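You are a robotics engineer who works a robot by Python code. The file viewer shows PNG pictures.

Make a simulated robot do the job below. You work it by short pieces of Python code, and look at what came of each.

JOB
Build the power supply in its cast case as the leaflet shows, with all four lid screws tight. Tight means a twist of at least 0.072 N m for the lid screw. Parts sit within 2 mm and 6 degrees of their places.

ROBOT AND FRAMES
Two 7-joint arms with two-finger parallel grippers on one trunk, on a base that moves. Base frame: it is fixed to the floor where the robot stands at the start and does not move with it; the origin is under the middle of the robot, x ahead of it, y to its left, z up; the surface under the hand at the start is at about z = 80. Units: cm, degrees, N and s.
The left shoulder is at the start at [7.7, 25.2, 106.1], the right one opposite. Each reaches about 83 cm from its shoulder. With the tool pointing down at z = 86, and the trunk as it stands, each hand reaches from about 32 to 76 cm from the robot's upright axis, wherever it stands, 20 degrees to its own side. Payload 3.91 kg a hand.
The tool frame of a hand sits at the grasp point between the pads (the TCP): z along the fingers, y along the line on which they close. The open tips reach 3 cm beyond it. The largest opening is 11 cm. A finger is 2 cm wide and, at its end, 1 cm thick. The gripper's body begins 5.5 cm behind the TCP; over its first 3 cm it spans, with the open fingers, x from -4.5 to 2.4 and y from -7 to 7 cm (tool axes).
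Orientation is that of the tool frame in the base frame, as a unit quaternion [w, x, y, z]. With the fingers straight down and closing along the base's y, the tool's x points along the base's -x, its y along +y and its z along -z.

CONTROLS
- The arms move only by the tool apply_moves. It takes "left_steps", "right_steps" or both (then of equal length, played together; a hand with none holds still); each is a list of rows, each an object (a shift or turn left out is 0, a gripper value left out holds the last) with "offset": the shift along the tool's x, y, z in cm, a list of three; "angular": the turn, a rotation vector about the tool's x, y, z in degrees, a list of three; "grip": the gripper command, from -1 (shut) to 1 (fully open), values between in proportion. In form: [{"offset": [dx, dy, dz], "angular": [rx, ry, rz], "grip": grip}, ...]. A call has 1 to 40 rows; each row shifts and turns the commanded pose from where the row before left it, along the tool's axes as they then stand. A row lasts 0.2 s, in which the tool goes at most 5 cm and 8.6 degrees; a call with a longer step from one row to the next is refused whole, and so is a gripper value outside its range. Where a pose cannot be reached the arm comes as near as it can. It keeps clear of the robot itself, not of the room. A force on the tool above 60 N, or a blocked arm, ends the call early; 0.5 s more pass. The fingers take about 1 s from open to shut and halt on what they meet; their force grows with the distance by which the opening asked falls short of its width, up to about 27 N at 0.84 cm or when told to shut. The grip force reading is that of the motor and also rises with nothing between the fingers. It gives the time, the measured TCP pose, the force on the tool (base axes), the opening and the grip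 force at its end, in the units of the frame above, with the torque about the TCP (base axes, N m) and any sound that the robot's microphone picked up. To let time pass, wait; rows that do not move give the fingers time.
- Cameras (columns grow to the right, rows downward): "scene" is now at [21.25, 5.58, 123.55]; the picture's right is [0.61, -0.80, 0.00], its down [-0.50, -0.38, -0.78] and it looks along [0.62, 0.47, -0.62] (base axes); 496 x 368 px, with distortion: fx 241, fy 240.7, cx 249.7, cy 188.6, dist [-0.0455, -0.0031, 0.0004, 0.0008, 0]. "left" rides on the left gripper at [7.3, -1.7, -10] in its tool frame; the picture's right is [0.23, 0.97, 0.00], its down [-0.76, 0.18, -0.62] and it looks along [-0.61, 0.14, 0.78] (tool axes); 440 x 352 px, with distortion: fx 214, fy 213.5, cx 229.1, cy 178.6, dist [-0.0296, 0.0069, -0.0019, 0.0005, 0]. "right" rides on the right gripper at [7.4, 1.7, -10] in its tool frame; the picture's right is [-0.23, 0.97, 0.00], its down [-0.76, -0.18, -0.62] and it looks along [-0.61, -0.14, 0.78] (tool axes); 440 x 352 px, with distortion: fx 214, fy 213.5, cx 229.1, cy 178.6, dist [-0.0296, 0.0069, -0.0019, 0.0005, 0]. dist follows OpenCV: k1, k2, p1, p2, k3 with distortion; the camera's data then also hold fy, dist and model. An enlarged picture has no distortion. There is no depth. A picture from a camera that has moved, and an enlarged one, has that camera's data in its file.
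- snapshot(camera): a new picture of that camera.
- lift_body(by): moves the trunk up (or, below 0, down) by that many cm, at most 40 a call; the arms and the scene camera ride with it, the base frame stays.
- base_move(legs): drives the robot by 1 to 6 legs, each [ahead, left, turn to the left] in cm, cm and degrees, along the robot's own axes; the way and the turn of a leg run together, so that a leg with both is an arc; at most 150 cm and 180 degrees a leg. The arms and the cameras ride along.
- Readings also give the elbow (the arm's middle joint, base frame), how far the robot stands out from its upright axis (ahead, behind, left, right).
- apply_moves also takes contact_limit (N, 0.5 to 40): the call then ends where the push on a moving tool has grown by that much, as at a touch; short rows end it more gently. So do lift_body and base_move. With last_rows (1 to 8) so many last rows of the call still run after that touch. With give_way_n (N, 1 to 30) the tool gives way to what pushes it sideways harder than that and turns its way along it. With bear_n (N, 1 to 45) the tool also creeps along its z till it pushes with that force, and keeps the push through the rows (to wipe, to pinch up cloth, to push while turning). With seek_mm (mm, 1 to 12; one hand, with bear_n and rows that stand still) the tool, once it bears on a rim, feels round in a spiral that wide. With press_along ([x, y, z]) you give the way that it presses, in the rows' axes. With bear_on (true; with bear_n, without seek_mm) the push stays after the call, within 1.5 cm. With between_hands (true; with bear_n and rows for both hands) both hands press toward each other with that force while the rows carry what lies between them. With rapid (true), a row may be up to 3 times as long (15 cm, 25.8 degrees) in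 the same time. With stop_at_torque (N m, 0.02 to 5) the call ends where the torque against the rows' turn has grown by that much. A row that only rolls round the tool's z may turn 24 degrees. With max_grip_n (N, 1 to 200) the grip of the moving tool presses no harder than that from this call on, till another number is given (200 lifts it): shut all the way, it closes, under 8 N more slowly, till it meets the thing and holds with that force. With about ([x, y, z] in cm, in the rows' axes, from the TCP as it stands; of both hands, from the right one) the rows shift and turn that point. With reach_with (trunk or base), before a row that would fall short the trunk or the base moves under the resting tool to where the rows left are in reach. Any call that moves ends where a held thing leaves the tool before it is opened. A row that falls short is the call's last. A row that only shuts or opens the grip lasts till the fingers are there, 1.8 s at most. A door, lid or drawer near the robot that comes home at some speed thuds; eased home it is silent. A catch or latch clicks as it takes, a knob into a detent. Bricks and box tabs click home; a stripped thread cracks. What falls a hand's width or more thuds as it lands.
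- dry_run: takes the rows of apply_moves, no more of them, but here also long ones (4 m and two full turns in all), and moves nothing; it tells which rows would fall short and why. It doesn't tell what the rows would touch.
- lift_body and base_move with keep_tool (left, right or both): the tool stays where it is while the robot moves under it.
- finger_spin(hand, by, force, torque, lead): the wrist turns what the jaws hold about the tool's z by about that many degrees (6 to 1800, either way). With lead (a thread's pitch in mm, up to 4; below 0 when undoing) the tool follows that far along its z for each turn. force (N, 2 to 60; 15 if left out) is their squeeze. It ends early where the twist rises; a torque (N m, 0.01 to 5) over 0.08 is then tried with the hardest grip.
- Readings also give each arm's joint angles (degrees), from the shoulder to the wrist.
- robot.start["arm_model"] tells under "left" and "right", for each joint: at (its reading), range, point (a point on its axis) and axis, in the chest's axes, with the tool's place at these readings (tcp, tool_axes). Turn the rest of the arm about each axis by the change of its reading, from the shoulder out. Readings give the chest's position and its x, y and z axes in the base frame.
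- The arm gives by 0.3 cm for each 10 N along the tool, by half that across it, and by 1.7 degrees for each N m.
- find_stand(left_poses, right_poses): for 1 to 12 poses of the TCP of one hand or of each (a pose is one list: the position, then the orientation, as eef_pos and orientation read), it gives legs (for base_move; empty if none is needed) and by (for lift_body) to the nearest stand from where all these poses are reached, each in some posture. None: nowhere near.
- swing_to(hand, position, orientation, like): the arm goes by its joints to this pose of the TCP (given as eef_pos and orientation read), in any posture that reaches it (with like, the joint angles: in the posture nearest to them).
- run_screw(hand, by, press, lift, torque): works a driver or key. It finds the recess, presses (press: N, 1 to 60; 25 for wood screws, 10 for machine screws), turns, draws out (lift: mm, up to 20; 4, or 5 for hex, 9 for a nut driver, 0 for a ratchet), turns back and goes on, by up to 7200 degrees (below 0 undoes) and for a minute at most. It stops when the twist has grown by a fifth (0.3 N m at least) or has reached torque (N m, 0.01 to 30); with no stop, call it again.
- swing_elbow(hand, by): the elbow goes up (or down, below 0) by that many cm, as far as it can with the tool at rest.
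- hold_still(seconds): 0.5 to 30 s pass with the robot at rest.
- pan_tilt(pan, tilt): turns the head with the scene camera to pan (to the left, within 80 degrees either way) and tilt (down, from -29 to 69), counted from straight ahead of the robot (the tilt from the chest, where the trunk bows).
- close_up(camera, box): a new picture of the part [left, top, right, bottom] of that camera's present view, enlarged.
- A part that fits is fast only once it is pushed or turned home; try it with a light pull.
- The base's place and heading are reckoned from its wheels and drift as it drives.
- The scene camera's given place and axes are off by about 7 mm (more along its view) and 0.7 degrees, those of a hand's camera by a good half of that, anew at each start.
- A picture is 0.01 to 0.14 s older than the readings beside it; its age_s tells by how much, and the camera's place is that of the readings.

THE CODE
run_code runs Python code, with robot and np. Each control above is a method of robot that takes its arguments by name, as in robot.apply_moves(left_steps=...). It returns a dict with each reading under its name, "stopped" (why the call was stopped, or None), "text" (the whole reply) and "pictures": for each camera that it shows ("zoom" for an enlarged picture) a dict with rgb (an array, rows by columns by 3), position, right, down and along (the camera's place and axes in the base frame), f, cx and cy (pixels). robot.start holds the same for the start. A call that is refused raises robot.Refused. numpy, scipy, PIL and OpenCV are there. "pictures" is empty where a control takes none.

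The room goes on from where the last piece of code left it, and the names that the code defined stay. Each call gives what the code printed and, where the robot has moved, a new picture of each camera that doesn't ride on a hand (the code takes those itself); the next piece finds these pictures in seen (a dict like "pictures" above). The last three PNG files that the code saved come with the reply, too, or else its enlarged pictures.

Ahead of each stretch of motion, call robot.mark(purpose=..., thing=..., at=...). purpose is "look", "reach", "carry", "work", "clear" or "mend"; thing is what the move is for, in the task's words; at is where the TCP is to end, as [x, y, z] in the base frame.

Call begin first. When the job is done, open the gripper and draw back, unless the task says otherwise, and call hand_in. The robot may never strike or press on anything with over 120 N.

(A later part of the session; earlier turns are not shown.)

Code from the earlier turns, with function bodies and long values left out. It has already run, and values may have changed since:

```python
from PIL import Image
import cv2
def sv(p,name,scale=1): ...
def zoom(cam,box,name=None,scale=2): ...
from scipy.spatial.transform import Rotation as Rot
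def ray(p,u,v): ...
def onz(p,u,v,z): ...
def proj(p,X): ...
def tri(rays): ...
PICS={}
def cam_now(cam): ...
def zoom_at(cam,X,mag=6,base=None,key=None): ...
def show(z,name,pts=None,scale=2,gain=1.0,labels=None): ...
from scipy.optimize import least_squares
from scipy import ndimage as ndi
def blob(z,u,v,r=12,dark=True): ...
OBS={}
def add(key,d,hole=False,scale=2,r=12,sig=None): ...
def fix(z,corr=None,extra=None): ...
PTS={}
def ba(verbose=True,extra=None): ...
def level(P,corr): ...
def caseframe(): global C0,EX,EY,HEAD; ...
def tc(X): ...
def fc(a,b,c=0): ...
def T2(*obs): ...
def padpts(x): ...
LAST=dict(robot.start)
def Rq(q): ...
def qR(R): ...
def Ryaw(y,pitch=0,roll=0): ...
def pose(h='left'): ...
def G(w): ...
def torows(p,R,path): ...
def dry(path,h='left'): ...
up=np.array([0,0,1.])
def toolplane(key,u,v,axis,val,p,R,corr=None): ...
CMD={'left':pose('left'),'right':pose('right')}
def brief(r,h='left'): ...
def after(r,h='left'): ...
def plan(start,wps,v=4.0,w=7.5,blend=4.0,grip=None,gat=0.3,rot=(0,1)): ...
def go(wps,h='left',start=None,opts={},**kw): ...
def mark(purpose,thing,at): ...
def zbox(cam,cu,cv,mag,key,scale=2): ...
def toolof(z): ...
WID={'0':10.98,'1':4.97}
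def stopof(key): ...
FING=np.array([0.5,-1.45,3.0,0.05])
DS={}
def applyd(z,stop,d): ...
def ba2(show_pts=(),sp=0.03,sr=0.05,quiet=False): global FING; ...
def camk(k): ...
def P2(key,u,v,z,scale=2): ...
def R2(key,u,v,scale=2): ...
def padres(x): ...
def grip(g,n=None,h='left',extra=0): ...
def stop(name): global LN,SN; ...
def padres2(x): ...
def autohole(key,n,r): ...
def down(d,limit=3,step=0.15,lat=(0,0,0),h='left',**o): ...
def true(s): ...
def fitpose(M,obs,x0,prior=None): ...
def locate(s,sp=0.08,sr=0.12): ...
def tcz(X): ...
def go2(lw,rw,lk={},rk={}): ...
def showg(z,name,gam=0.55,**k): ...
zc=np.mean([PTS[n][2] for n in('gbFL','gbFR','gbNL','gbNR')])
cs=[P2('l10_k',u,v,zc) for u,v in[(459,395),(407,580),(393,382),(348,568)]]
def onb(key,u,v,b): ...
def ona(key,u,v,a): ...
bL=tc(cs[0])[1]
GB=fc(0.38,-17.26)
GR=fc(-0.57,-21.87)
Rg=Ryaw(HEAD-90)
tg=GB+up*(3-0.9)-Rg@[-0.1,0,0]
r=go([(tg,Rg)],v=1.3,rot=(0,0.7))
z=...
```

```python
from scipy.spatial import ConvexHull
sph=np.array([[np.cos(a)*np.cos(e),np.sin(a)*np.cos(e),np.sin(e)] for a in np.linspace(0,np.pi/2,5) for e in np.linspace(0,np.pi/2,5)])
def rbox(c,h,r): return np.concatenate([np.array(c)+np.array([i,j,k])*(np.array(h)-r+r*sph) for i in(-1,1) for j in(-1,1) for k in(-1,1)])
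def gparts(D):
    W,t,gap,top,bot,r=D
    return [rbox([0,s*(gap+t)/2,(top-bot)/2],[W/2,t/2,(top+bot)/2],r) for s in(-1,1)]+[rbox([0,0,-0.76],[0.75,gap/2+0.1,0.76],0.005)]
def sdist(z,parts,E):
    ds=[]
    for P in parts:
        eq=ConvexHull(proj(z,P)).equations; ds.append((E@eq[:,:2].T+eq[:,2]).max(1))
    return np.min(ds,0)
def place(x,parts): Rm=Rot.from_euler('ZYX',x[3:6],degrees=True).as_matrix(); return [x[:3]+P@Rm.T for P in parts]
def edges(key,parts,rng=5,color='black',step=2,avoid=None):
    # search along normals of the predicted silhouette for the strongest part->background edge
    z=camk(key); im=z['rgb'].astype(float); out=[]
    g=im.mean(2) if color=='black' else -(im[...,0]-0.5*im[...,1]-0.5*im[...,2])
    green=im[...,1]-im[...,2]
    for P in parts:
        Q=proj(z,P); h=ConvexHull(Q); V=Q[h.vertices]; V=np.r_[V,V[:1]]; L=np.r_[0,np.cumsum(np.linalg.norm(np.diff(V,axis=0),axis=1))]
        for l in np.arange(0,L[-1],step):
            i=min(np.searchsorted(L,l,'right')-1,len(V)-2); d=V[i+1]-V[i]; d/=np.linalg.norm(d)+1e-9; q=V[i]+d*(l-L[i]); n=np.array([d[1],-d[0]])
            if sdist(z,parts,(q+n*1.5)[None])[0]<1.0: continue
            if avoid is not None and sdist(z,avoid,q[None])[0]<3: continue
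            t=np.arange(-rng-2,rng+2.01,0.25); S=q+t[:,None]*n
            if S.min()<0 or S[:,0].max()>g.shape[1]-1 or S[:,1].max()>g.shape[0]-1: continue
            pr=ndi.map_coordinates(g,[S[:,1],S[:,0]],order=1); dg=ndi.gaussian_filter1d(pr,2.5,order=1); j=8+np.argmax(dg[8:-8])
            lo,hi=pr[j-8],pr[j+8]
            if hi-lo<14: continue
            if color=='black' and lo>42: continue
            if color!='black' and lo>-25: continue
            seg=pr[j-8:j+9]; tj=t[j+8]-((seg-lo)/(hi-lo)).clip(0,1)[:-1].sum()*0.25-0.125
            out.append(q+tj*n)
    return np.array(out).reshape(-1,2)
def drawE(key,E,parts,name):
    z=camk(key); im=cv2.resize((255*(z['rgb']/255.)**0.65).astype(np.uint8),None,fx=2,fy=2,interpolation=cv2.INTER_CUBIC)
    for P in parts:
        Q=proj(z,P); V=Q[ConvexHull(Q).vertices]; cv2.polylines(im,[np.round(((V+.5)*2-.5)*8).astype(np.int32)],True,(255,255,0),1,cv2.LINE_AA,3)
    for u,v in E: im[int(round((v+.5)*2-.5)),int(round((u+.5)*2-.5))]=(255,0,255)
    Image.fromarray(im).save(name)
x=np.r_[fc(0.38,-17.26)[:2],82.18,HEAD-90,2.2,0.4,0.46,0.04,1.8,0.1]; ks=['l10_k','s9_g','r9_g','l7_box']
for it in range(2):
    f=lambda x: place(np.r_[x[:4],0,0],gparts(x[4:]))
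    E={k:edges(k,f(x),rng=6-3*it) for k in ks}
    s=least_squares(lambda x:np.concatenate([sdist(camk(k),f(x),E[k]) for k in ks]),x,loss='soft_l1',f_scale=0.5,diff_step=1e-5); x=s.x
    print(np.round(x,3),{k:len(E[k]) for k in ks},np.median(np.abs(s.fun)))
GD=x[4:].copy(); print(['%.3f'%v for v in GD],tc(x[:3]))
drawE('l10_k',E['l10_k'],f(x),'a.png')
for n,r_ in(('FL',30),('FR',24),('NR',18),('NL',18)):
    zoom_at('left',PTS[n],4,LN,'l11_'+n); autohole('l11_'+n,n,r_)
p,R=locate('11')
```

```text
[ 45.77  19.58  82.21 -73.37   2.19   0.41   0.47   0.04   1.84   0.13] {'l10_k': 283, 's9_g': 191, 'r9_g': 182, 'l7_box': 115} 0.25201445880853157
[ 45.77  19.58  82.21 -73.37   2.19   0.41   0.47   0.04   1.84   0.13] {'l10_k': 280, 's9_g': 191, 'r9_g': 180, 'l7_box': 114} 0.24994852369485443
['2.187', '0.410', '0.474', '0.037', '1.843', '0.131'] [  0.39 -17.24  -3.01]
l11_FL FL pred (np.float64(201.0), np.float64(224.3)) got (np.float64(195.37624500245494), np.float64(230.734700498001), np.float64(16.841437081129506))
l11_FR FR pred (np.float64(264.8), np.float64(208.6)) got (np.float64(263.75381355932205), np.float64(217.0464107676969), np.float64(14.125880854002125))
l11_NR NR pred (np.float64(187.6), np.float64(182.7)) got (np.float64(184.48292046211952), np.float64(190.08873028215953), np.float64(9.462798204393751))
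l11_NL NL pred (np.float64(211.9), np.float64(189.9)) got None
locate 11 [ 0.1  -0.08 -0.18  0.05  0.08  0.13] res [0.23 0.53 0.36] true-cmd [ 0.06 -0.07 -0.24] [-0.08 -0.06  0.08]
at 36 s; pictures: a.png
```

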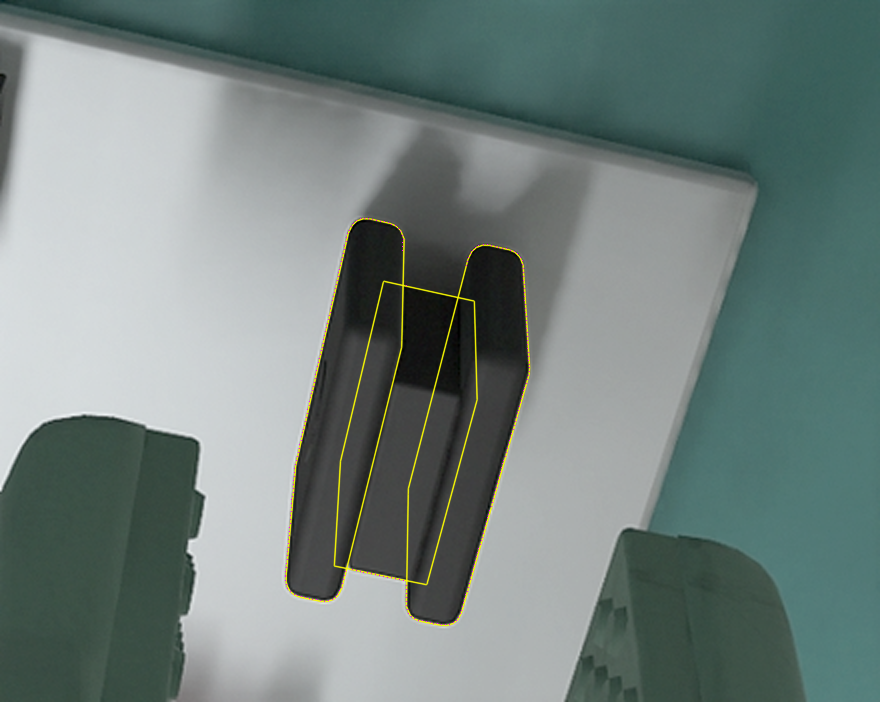

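```python
def circ(key,X,rad,rng=8,sign=1,normal=None,it=3):
    z=camk(key); g=z['rgb'].astype(float).mean(2); X=np.array(X,float); a=np.linspace(0,2*np.pi,48,endpoint=False); U=np.stack([np.cos(a),np.sin(a),0*a],1)
    # coarse search
    Q=proj(z,X+rad*U); c=proj(z,X)[0]; best=None; gs=ndi.gaussian_filter(g,1)
    for du in range(-2*rng,2*rng+1):
        for dv in range(-2*rng,2*rng+1):
            o=c+(Q-c)*1.25+[du,dv]; i=c+(Q-c)*0.75+[du,dv]
            sc=np.sqrt(np.maximum(0,sign*(ndi.map_coordinates(gs,o.T[::-1],order=0)-ndi.map_coordinates(gs,i.T[::-1],order=0)))).sum()
            if best is None or sc>best[0]: best=(sc,du,dv)
    X=onz(z,c[0]+best[1],c[1]+best[2],X[2]); r=rad
    for k in range(it):
        t=np.linspace(0.6,1.4,65); pts=[]
        for u in U:
            S=proj(z,X+np.outer(t*r,u)); pr=ndi.map_coordinates(g,S.T[::-1],order=1); d=sign*ndi.gaussian_filter1d(pr,2,order=1); j=8+np.argmax(d[8:-8]); pts.append(X+t[j]*r*u)
        pts=np.array(pts); s=least_squares(lambda y:np.hypot(pts[:,0]-y[0],pts[:,1]-y[1])-y[2],[X[0],X[1],r],loss='cauchy',f_scale=0.008); X=np.r_[s.x[:2],X[2]]; r=s.x[2]
    return X,r,np.median(np.abs(s.fun))
def autoc(key,n,rad=0.25,rng=8,X=None):
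    Xn,r,e=circ(key,PTS[n] if X is None else X,rad,rng); u,v=proj(camk(key),Xn)[0]; ok=e<0.012 and abs(r/rad-1)<0.15
    print(key,n,'uv %.1f %.1f r %.3f e %.3f'%(u,v,r,e),'ok' if ok else 'BAD')
    if ok: OBS[(key,n)]=(u,v,0.4)
    else: OBS.pop((key,n),None)
    return ok
for n in('FL','FR','NR','NL'): autoc('l11_'+n,n)
for k,n in[('l3_a','NL'),('l3_b','FL'),('l7_a','FL'),('l7_c','FR'),('l4_a','NL')]: print(OBS[(k,n)]); autoc(k,n)
p,R=locate('11',sr=np.array([.12,.12,.3]))
im=np.concatenate([np.concatenate([PICS['l11_'+n]['rgb'] for n in g],1) for g in(('FL','FR'),('NL','NR'))],0); Image.fromarray(im).save('a.png')
for n in('NL','FL'): X,r,e=circ('s11_g',PTS[n],0.25); print(n,tc(X)-tc(PTS[n]),r,e)
```

```text
l11_FL FL uv 194.7 230.3 r 0.263 e 0.004 ok
l11_FR FR uv 263.8 217.3 r 0.287 e 0.004 ok
l11_NR NR uv 184.5 190.1 r 0.280 e 0.006 ok
l11_NL NL uv 205.8 195.3 r 0.285 e 0.005 ok
(np.float64(132.88383958863443), np.float64(110.44570345631891), 0.35)
l3_a NL uv 132.2 110.9 r 0.287 e 0.005 ok
(np.float64(245.53769011024383), np.float64(172.5423573670234), 0.35)
l3_b FL uv 245.8 172.6 r 0.267 e 0.004 ok
(146.5, 154.25, 0.6)
l7_a FL uv 146.4 154.2 r 0.270 e 0.004 ok
(268.5, 182.75, 0.6)
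l7_c FR uv 268.4 182.9 r 0.286 e 0.004 ok
(np.float64(234.58575727504703), np.float64(244.74226422146043), 0.4)
l4_a NL uv 233.6 245.7 r 0.290 e 0.004 BAD
locate 11 [ 0.11 -0.1  -0.17  0.15  0.18  0.14] res [0.52 0.7  0.49 0.75] true-cmd [ 0.06 -0.09 -0.22] [0.03 0.04 0.09]
NL [ 0.02 -0.02  0.  ] 0.26557894915800734 0.00354093330842567
FL [ 0.01 -0.04  0.  ] 0.2608559033171782 0.0036021950561174465
at 36 s; pictures: a.png
```

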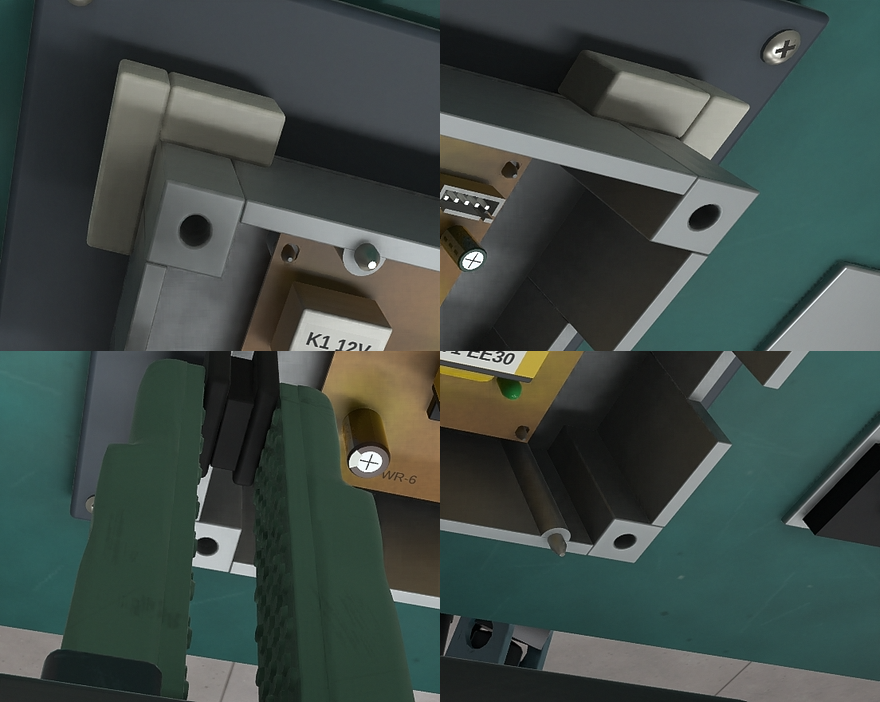

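```python
SC={}
def camk(k):
    z=fix(PICS[k]); s=stopof(k)
    if z['cam']=='left' and s in DS: return applyd(z,s,DS[s])
    if z['cam']=='scene' and s in SC: z['position']=z['position']-SC[s]
    return z
def scshift(key,names):
    d=[]
    for n in names:
        X,r,e=circ(key,PTS[n],0.27,4)
        if e<0.012: d.append(X-PTS[n])
    s=stopof(key); SC[s]=SC.get(s,0)+np.mean(d,0); print('scene shift',SC[s],len(d))
scshift('s11_g',['NL','FL'])
def fingers(s):
    p,R=true(s); w=WID[s]
    return [p+rbox([(FING[0]+FING[1])/2,sg*(w/2+0.55),-1],[1.02,0.58,4.0],0.02)@R.T for sg in(-1,1)]
def fitg(s,x0,color,rngs=(14,6,3)):
    x=np.array(x0,float); ks=['l%s_g'%s,'s%s_g'%s]; f=lambda x:place(x,gparts(GD))
    for rg in rngs:
        E={k:edges(k,f(x),rng=rg if k[0]=='l' else max(3,rg//2),color=color,avoid=fingers(s) if color=='black' else None,step=1.5) for k in ks}
        if color!='black':
            near=fingers(s); zz=camk(ks[1]); j=int(np.argmin([np.linalg.norm(P.mean(0)-zz['position']) for P in near])); E[ks[1]]=E[ks[1]][sdist(zz,[near[j]],E[ks[1]])>4]
            zz=camk(ks[0]); E[ks[0]]=E[ks[0]][sdist(zz,[near[0]],E[ks[0]])>4]
        r=least_squares(lambda x:np.r_[np.concatenate([sdist(camk(k),f(x),E[k]) for k in ks]),(x[3:]-x0[3:])/0.6],x,loss='cauchy',f_scale=max(0.6,rg/5),x_scale=[.1,.1,.1,1,1,1]); x=r.x
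    print('grommet',tc(x[:3]),'yaw',(x[3]-HEAD+90)%180-90,x[4:],{k:len(E[k]) for k in ks},'med %.2f'%np.median(np.abs(r.fun)))
    p,R=true(s); print('in tool',R.T@(x[:3]-p))
    drawE(ks[0],E[ks[0]],f(x),'a.png'); drawE(ks[1],E[ks[1]],f(x),'b.png'); return x
xg=fitg('11',np.r_[p+R@[0,0,2.2],HEAD,0,0],'black')
print('wall',tc(P2('l11_g',440,330,C0[2])),tc(P2('l11_g',404,280,C0[2])),tc(P2('l11_g',468,2,C0[2])),tc(P2('l11_g',527,2,C0[2])))
print('wall scene',tc(P2('s11_g',420,381,C0[2])),tc(P2('s11_g',446,390,C0[2])))
```

```text
scene shift [ 0.02 -0.02  0.  ] 2
grommet [0.17 6.35 2.04] yaw -0.18949149807176013 [-0.12  0.21] {'l11_g': 129, 's11_g': 62} med 0.07
in tool [ 0.04 -0.01  2.23]
wall [0.83 6.29 0.  ] [1.17 6.65 0.  ] [3.34 6.68 0.  ] [3.43 6.28 0.  ]
wall scene [-0.82  6.68  0.  ] [-0.83  6.25  0.  ]
at 36 s; pictures: a.png, b.png
```

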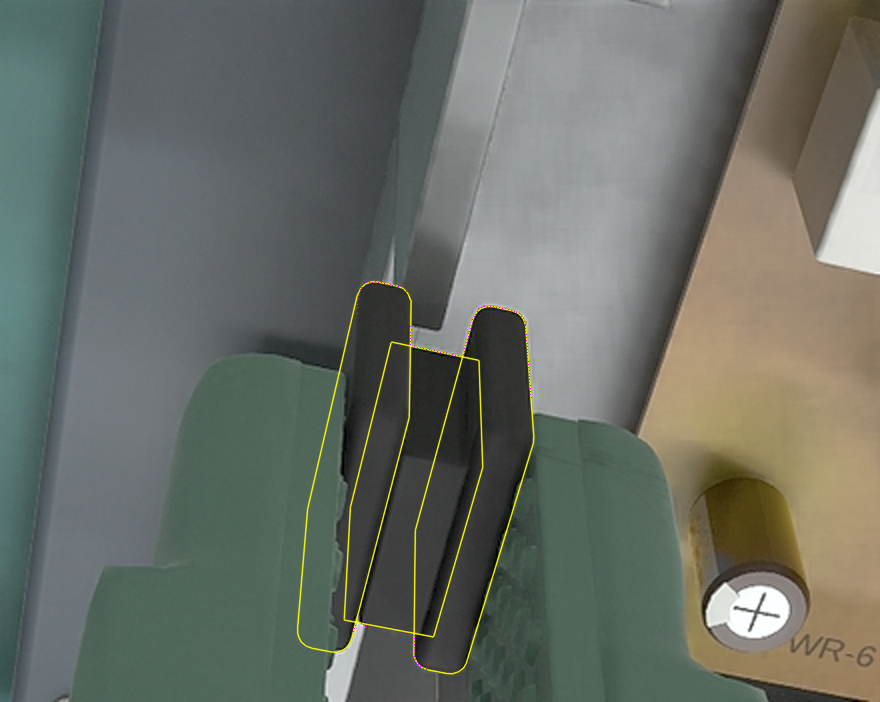

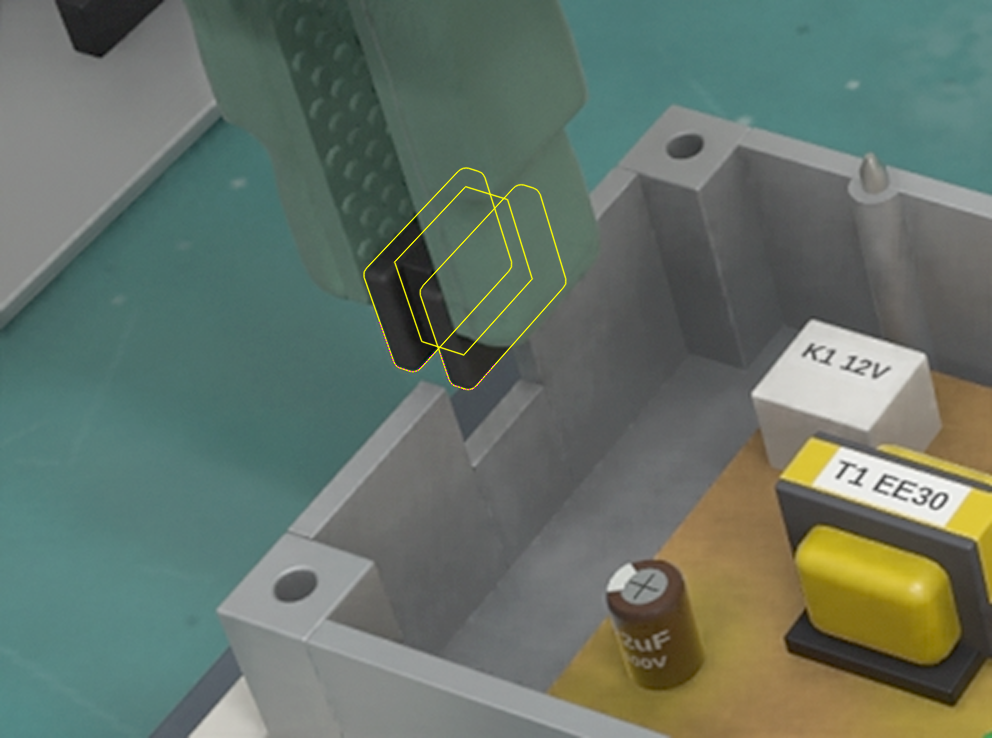

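```python
def nudge(dv,rv=(0,0,0),n=2,**o):
    p,R=CMD['left']; dv=np.array(dv,float)
    path=[(p+dv*(i+1)/n,Rot.from_rotvec(np.radians(rv)*(i+1)/n).as_matrix()@R) for i in range(n)]
    r=robot.apply_moves(left_steps=torows(p,R,path),**o); after(r); CMD['left']=path[-1]; return r
def caselocate(s,names=('FL','FR','NR','NL')):
    for n in names:
        u,v=proj(fix(LN),PTS[n])[0]
        if 8<u<432 and 8<v<235: zoom_at('left',PTS[n],4,fix(LN),'l%s_%s'%(s,n)); autoc('l%s_%s'%(s,n),n,0.275)
    return locate(s,sp=0.12,sr=np.array([.15,.15,.3]))
CMD['left']=true('11'); gin=CMD['left'][1].T@(xg[:3]-CMD['left'][0])
mark('carry','black grommet',CMD['left'][0]-0.17*EX+0.125*EY-up*2.1)
nudge(-0.17*EX+0.125*EY-up*0.08)
stop('12'); p,R=caselocate('12')
zoom_at('left',fc(0,6.44,0.3),5,LN,'l12_g'); zoom_at('scene',fc(0,6.44,0.3),8,SN,'s12_g'); scshift('s12_g',['NL','FL'])
xg=fitg('12',np.r_[p+R@gin,HEAD,0,0],'black',(6,3))
```

```text
t 37.3 stopped: None | p [38.44, 42.05, 89.52] F [-0.3, -0.5, 0.0] T [-0.02, -0.02, -0.01] w 1.21 gf 16.8 | q [-19.3, 93.1, 55.0, 124.5, 93.6, -91.5, -126.4]
   left joints allow a turn about the tool's z of : [40.0, -290.0]
stop 12 [38.57 42.21 89.44] cam-cmd [0.02 0.05 0.03] [-0.19 -0.27 -0.1 ] read-cam [-0.13 -0.16  0.08] [-0.04  0.09 -0.25]
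l12_FL FL uv 217.4 173.1 r 0.275 e 0.007 ok
l12_FR FR uv 268.9 172.5 r 0.285 e 0.005 ok
l12_NR NR uv 213.2 169.0 r 0.277 e 0.004 ok
l12_NL NL uv 217.7 170.4 r 0.283 e 0.004 ok
locate 12 [-0.01 -0.04  0.11 -0.13  0.    0.11] res [0.93 0.46 0.22 1.28] true-cmd [0.01 0.01 0.14] [-0.33 -0.27  0.01]
scene shift [ 0.04 -0.03  0.  ] 2
grommet [-0.01  6.46  2.08] yaw -0.08971238410779847 [-0.98 -0.18] {'l12_g': 135, 's12_g': 63} med 0.06
in tool [ 0.02 -0.01  2.25]
at 37 s; pictures: scene, a.png, b.png
```

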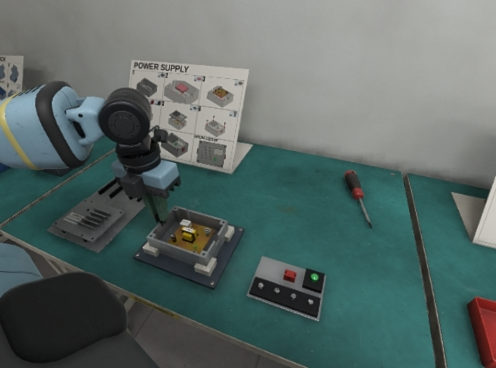

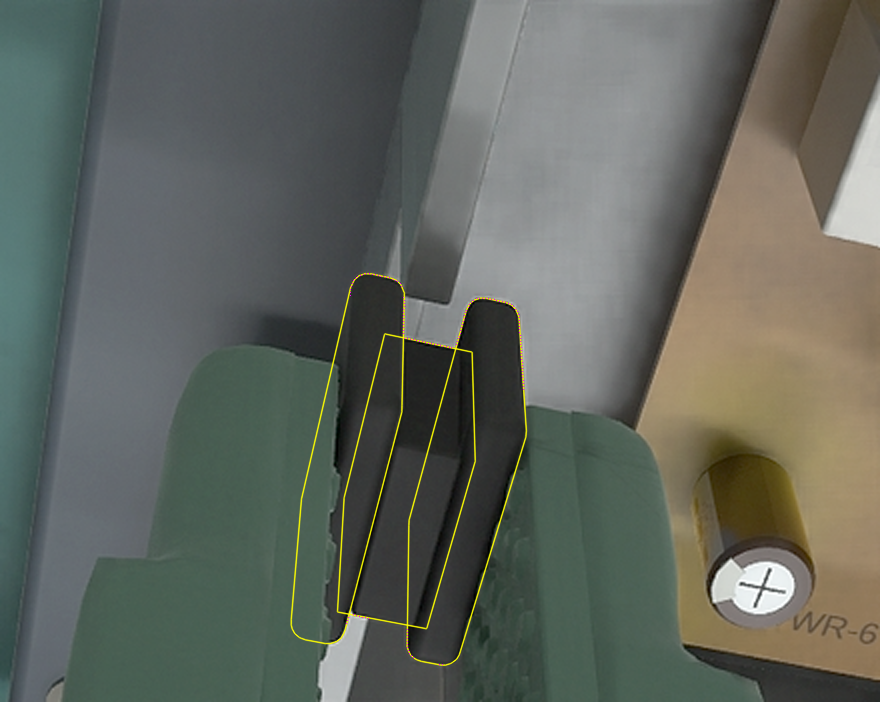

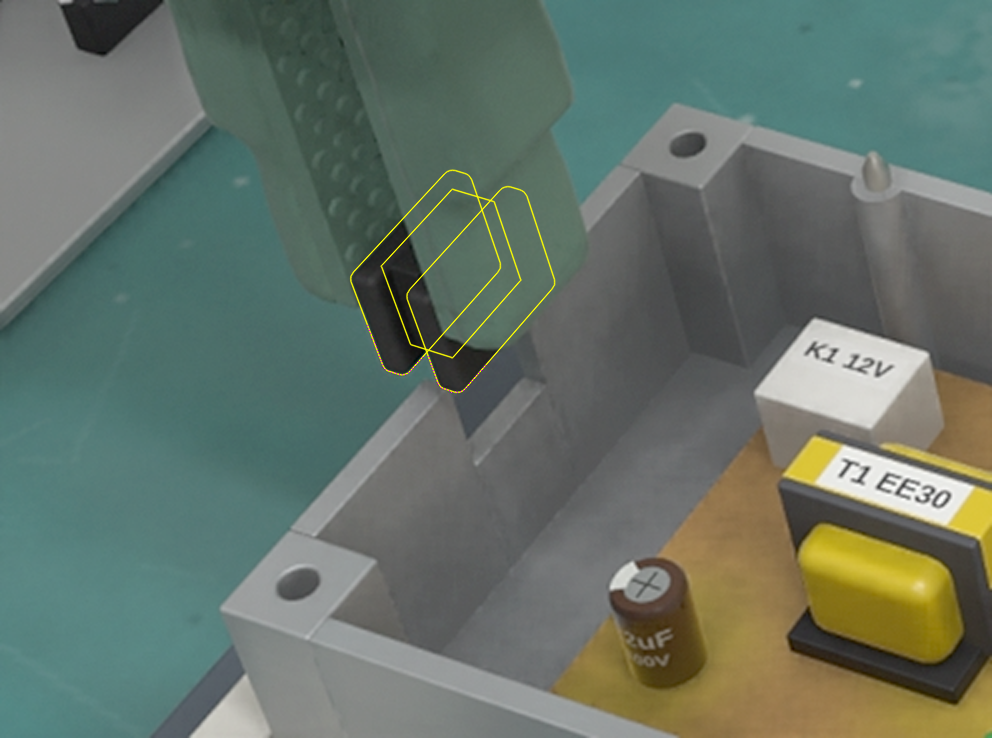

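```python
CMD['left']=(true('12')[0],Ryaw(HEAD-180))
r=down(2.5,6,0.16)
stop('13'); p,R=caselocate('13'); print('grommet top',tc(p+R@gin))
showg(zoom_at('left',fc(0,6.44,-0.5),4,LN,'l13_g'),'a.png',0.7); showg(zoom_at('scene',fc(0,6.44,0.3),8,SN,'s13_g'),'b.png',0.7)
```

```text
t 39.0 stopped: stopped in row 6 (left hand): the force on the tool changed by as much as was asked; the commanded pose now lies on the row's line, as far along as the tool got | p [38.51, 42.09, 89.1] F [-0.2, -1.0, 0.3] T [0.03, -0.02, -0.02] w 1.21 gf 16.2 | q [-19.6, 93.2, 54.4, 124.4, 93.1, -90.7, -126.5]
   left joints allow a turn about the tool's z of : [40.0, -290.0]
   stopped in row 6 (left hand) : the force on the tool changed by as much as was asked; the commanded pose now lies on the row's line, as far along as the tool got
stop 13 [38.65 42.2  89.05] cam-cmd [ 0.09  0.03 -0.05] [-0.24 -0.2  -0.05] read-cam [-0.14 -0.11  0.05] [ 0.05 -0.06 -0.2 ]
l13_FL FL uv 219.8 177.3 r 0.282 e 0.005 ok
l13_FR FR uv 283.8 177.0 r 0.286 e 0.004 ok
l13_NR NR uv 216.5 174.2 r 0.281 e 0.006 ok
l13_NL NL uv 218.8 175.2 r 0.288 e 0.004 ok
locate 13 [-0.01 -0.01 -0.04 -0.1   0.01  0.12] res [0.96 0.48 0.24 1.43] true-cmd [ 0.09  0.02 -0.09] [-0.34 -0.19  0.07]
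grommet top [0.1  6.46 1.56]
at 39 s; pictures: scene, a.png, b.png
```

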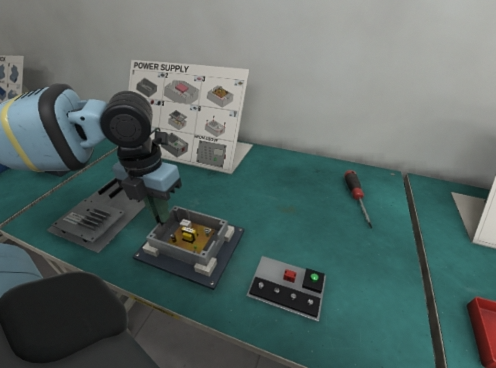

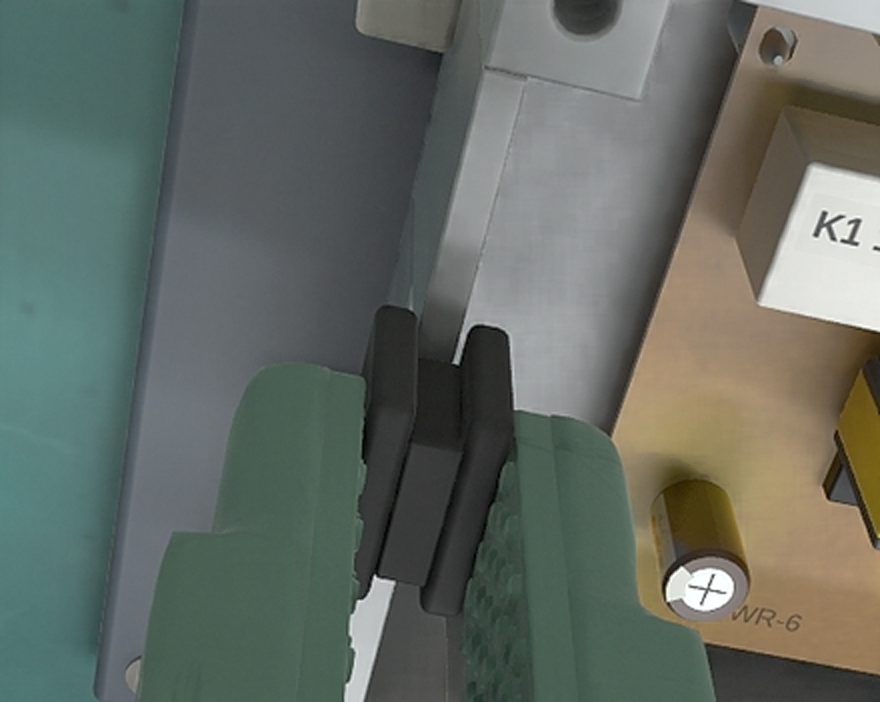

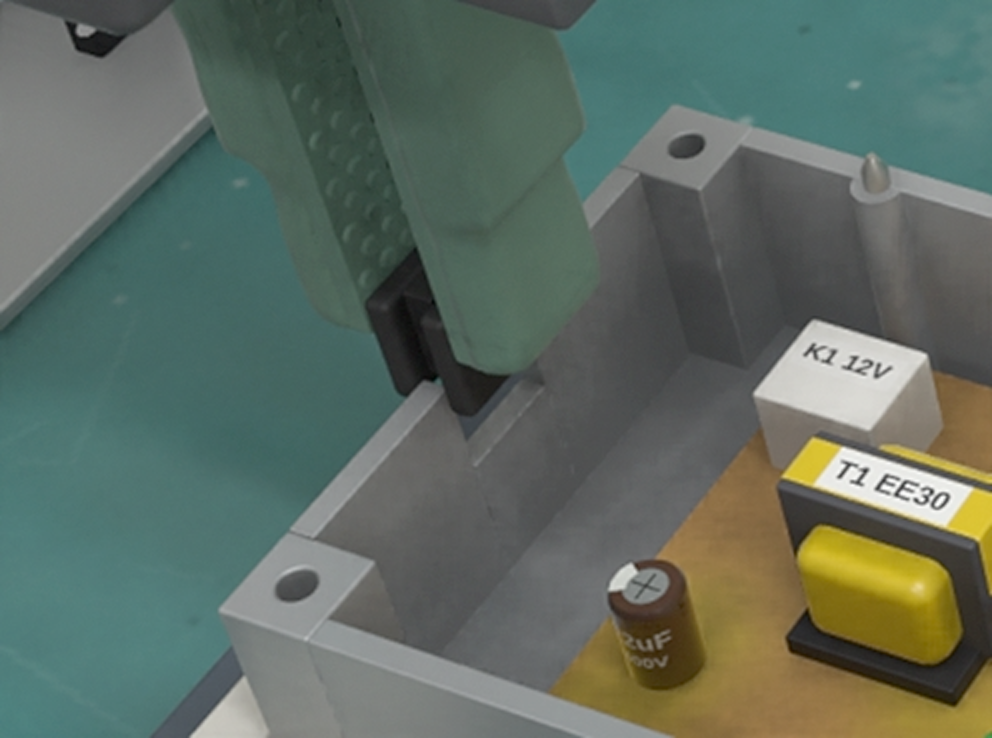

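```python
def bear(lat,nl,ns,f,**o):
    p,R=CMD['left']; lat=np.array(lat,float)
    rows=[dict(offset=[float(v) for v in R.T@lat/nl]) for i in range(nl)]+[dict(offset=[0,0,0])]*ns
    r=robot.apply_moves(left_steps=rows,bear_n=f,**o); after(r); q=p+lat; q[2]=pose()[0][2]; CMD['left']=(q,R); return r
CMD['left']=(true('13')[0],Ryaw(HEAD-180))
bear(-0.12*EX,3,9,4)
stop('14'); p,R=caselocate('14'); print('grommet top',tc(p+R@gin))
showg(zoom_at('left',fc(0,6.44,-0.5),4,LN,'l14_g'),'a.png',0.7); showg(zoom_at('scene',fc(0,6.44,0.3),8,SN,'s14_g'),'b.png',0.7)
```

```text
t 41.7 stopped: None | p [38.46, 42.06, 89.09] F [1.7, 1.9, 3.1] T [0.09, -0.04, -0.02] w 1.21 gf 16.0 | q [-19.4, 93.1, 54.3, 124.7, 92.8, -90.7, -126.2]
   left_mean force : [1.07, 1.87, 4.09]
   right_mean force : [0.01, 0.09, -0.31]
   left joints allow a turn about the tool's z of : [40.0, -290.0]
stop 14 [38.67 42.17 89.09] cam-cmd [0.14 0.01 0.  ] [-0.09 -0.4   0.02] read-cam [-0.21 -0.11 -0.  ] [ 0.25  0.08 -0.16]
l14_FL FL uv 222.1 174.9 r 0.278 e 0.007 ok
l14_FR FR uv 284.8 175.6 r 0.289 e 0.003 ok
l14_NR NR uv 219.8 174.7 r 0.283 e 0.004 ok
l14_NL NL uv 220.3 175.6 r 0.286 e 0.004 ok
locate 14 [-0.07 -0.01 -0.1  -0.04 -0.08  0.07] res [0.67 0.39 0.48 1.09] true-cmd [ 0.07  0.   -0.1 ] [-0.13 -0.48  0.09]
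grommet top [0.07 6.45 1.54]
at 42 s; pictures: scene, a.png, b.png
```

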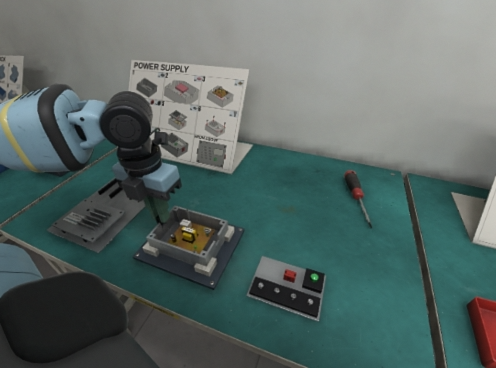

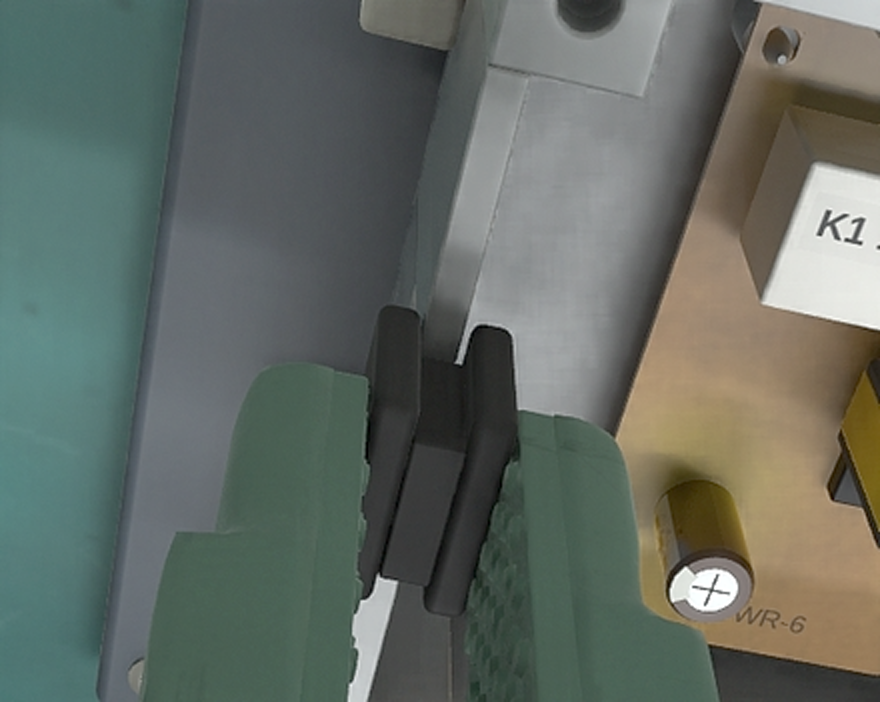

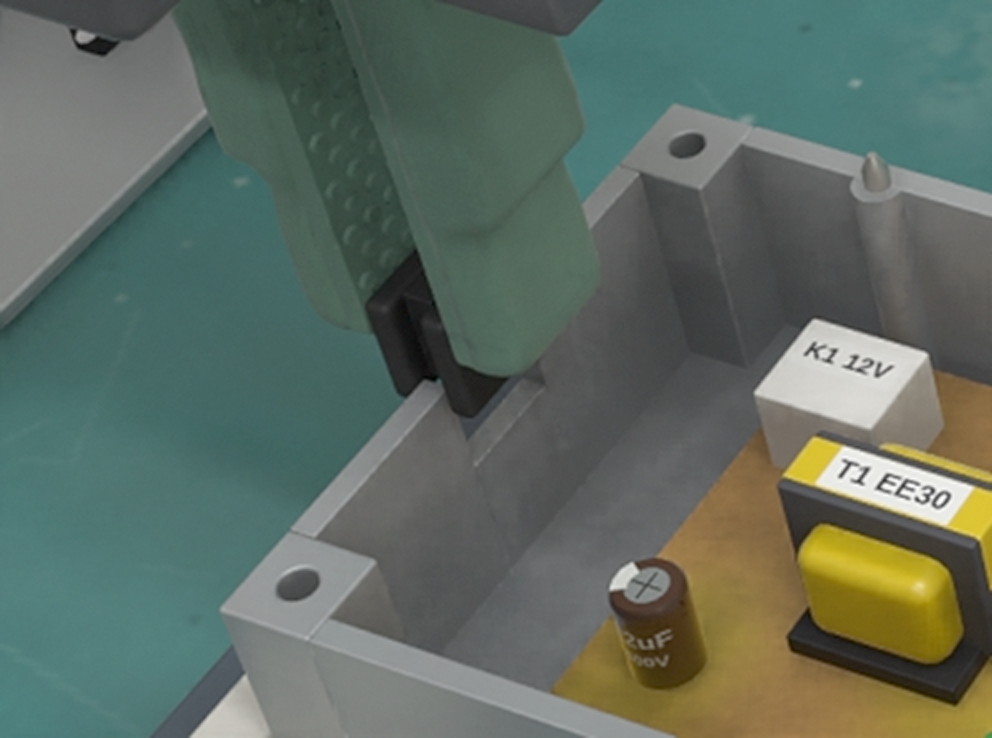

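```python
scshift('s14_g',['NL','FL']); xg=fitg('14',np.r_[p+R@gin,HEAD,0,0],'black',(6,3))
if tc(xg[:3])[0]>0.03:
    bear(-0.09*EX+0.04*EY,3,9,2.5)
    stop('15'); p,R=caselocate('15'); print('grommet top',tc(p+R@gin))
    showg(zoom_at('left',fc(0,6.44,-0.5),4,LN,'l15_g'),'a.png',0.7); showg(zoom_at('scene',fc(0,6.44,0.3),8,SN,'s15_g'),'b.png',0.7)
```

```text
scene shift [ 0.03 -0.04  0.  ] 2
grommet [0.05 6.45 1.53] yaw -0.09714247965979439 [-1.2  -0.02] {'l14_g': 93, 's14_g': 55} med 0.09
in tool [ 0.02 -0.01  2.24]
t 44.5 stopped: None | p [38.37, 42.1, 88.26] F [0.1, 0.6, -0.1] T [0.03, 0.02, -0.01] w 1.21 gf 15.8 | q [-19.9, 92.8, 53.6, 124.8, 92.3, -89.9, -126.4]
   left_mean force : [0.33, 0.08, 0.01]
   right_mean force : [-0.01, 0.05, -0.04]
   left joints allow a turn about the tool's z of : [40.0, -290.0]
stop 15 [38.51 42.22 88.24] cam-cmd [ 0.08  0.05 -0.02] [-0.24 -0.16 -0.08] read-cam [-0.14 -0.12  0.02] [ 0.13  0.14 -0.18]
l15_FL FL uv 218.2 173.5 r 0.275 e 0.008 ok
l15_FR FR uv 315.1 172.3 r 0.285 e 0.004 ok
l15_NR NR uv 214.3 169.1 r 0.277 e 0.005 ok
l15_NL NL uv 219.1 170.1 r 0.283 e 0.003 ok
locate 15 [-0.01 -0.02  0.11 -0.07 -0.06  0.07] res [0.64 0.36 0.57 1.04] true-cmd [0.07 0.03 0.09] [-0.31 -0.22 -0.  ]
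grommet top [-0.03  6.52  0.9 ]
at 44 s; pictures: scene, a.png, b.png
```

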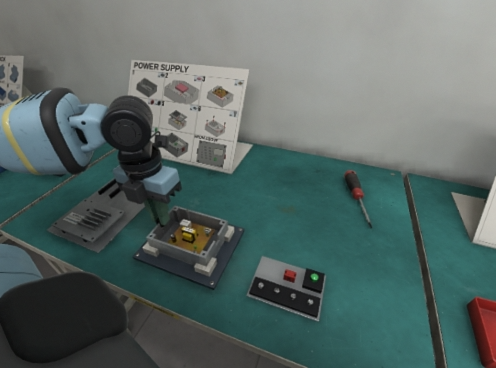

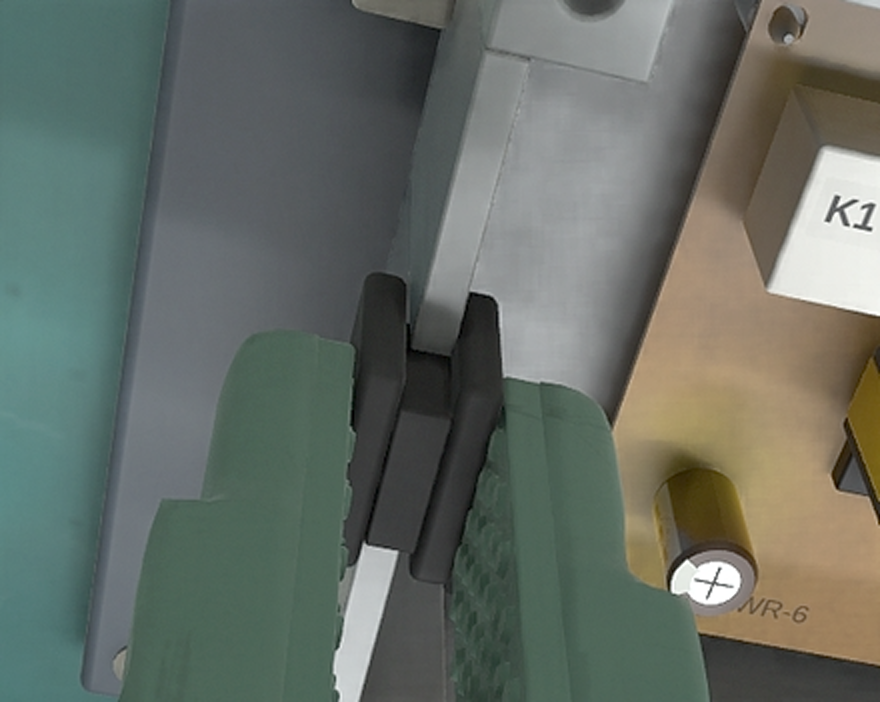

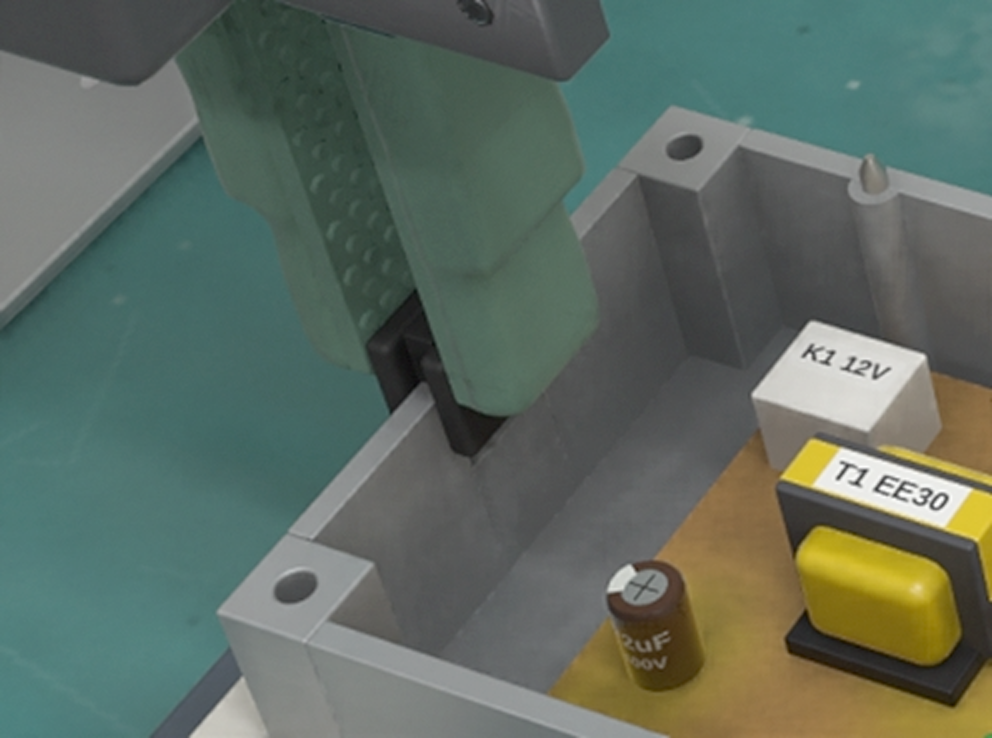

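```python
CMD['left']=(true('15')[0],Ryaw(HEAD-180))
r=down(1.5,8,0.2,lat=-0.02*EY)
stop('16'); p,R=caselocate('16'); print('grommet top',tc(p+R@gin))
showg(zoom_at('left',fc(0,6.44,-0.5),4,LN,'l16_g'),'a.png',0.7); showg(zoom_at('scene',fc(0,6.44,0.3),8,SN,'s16_g'),'b.png',0.7)
```

```text
t 46.6 stopped: stopped in row 8 (left hand): the force on the tool changed by as much as was asked; the commanded pose now lies on the row's line, as far along as the tool got | p [38.31, 42.11, 87.37] F [0.3, 0.0, -0.3] T [0.0, 0.01, -0.03] w 1.21 gf 16.4 | q [-20.5, 92.9, 52.5, 124.9, 91.3, -88.4, -126.3]
   left joints allow a turn about the tool's z of : [40.0, -290.0]
   stopped in row 8 (left hand) : the force on the tool changed by as much as was asked; the commanded pose now lies on the row's line, as far along as the tool got
stop 16 [38.45 42.13 87.36] cam-cmd [-0.05 -0.05 -0.01] [-0.18 -0.19 -0.08] read-cam [-0.14 -0.02  0.01] [ 0.09  0.06 -0.18]
l16_FL FL uv 217.0 181.1 r 0.278 e 0.007 ok
l16_FR FR uv 348.9 176.5 r 0.285 e 0.004 ok
l16_NR NR uv 213.6 172.2 r 0.278 e 0.004 ok
l16_NL NL uv 218.8 175.1 r 0.283 e 0.003 ok
locate 16 [ 0.08  0.02  0.05 -0.12 -0.02 -0.06] res [0.79 0.43 0.3  1.06] true-cmd [ 0.03 -0.03  0.04] [-0.3  -0.2  -0.13]
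grommet top [-0.01  6.46 -0.04]
at 47 s; pictures: scene, a.png, b.png
```

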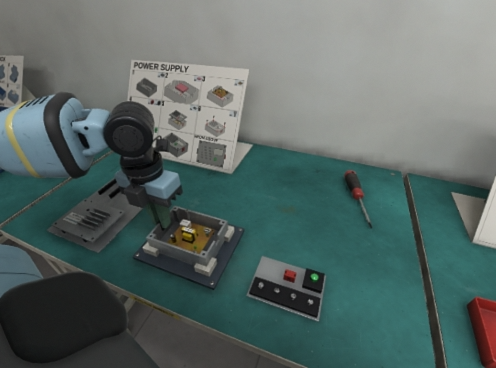

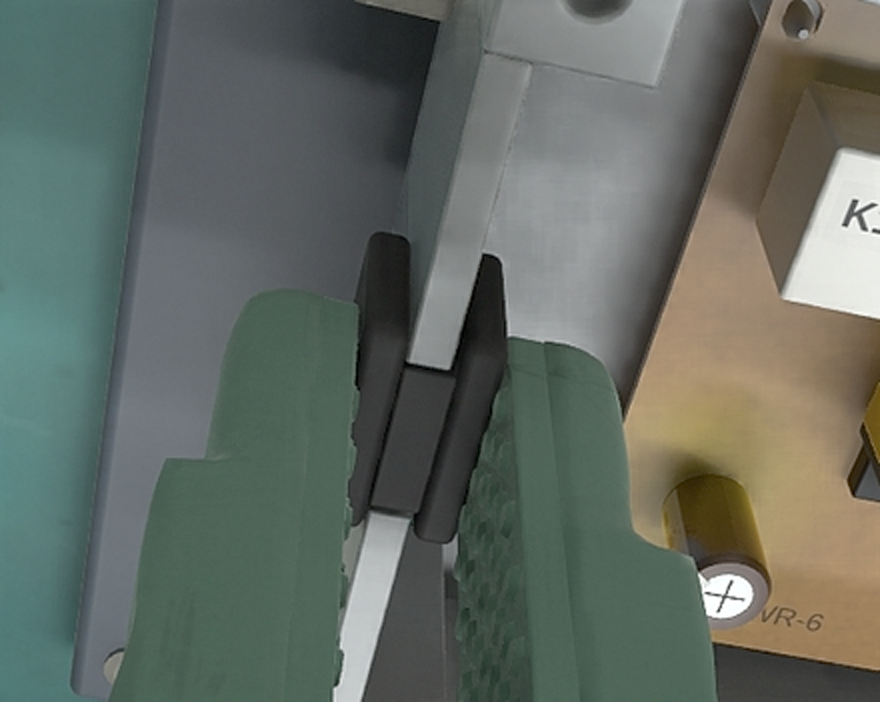

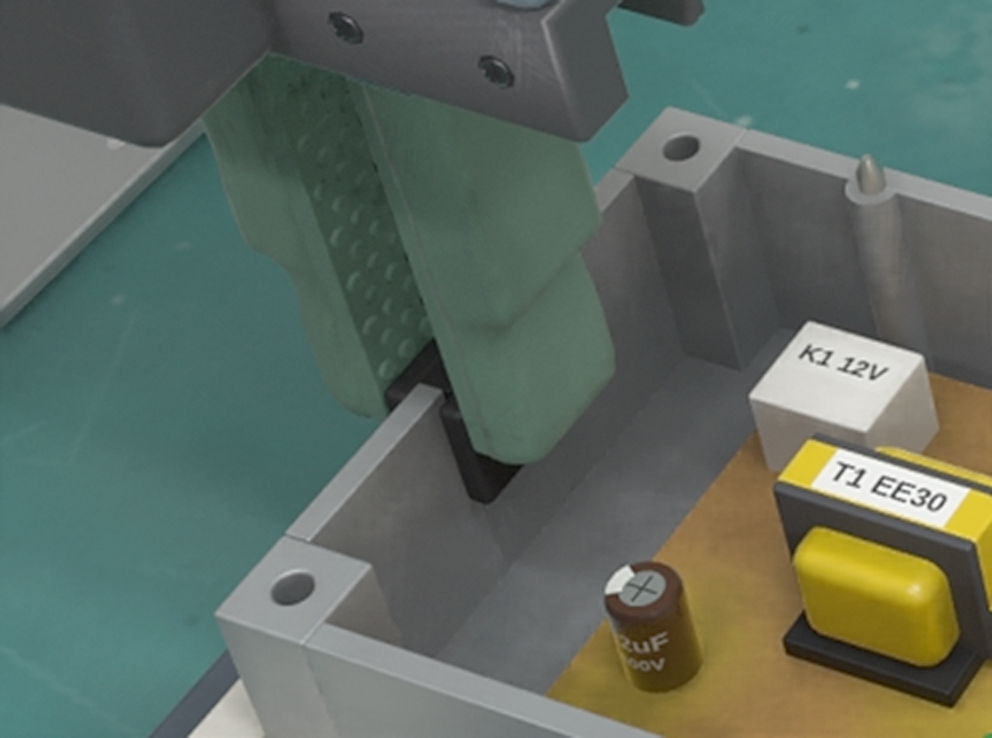

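```python
def sync(s,R=None):
    p,Rt=true(s); Rc=CMD['left'][1]
    # orientation: half-way between the located one and the tracked command
    CMD['left']=(p,Rot.from_rotvec(0.5*Rot.from_matrix(Rt@Rc.T).as_rotvec()).as_matrix()@Rc)
sync('16'); p0=CMD['left'][0]
mark('clear','black grommet',p0+up*4)
grip(G(2.4))
Rg=Ryaw(HEAD-90); tg=GR+up*(3-0.9)-Rg@[-0.1,0,0]; pre=tg+up*2.5
mark('reach','red grommet',pre)
go([(p0+up*4.5,None),(pre+up*4,None),(pre,Rg)],blend=2.5,rot=(0.1,0.92))
p,R=stop('17')
z=zoom_at('left',GR-EX*1.5,2.4,LN,'l17_g'); show(fix(z),'b.png',gain=1.4,pts=[GR]+[PTS[n] for n in('s1','s2','s3','s4','bkFL','bkNL','lbFL','bxFL')])
```

```text
t 47.2 stopped: None | p [38.3, 42.11, 87.36] F [-0.8, -0.2, 0.3] T [0.0, 0.04, 0.03] w 2.41 gf 0.1 | q [-20.5, 92.9, 52.5, 124.9, 91.3, -88.5, -126.3]
   left_mean force : [0.08, 0.5, 0.24]
   right_mean force : [-0.01, -0.17, 0.13]
   left joints allow a turn about the tool's z of : [40.0, -290.0]
t 50.8 stopped: None | p [45.89, 14.93, 86.66] F [0.4, -0.9, 0.3] T [0.04, -0.03, 0.0] w 2.41 gf 0.0 | q [-38.1, 144.5, 65.8, 115.0, 99.4, -72.5, 1.4]
   left joints allow a turn about the tool's z of : [170.0, -170.0]
16 rows; read-aim [-0.26 -0.04 -0.16] [ 0.34 -0.11 -0.02]
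stop 17 [45.92 15.02 86.78] cam-cmd [-0.23  0.05 -0.04] [ 0.33 -0.09  0.12] read-cam [-0.03 -0.09 -0.12] [ 0.02 -0.02 -0.14]
at 51 s; pictures: scene, b.png
```

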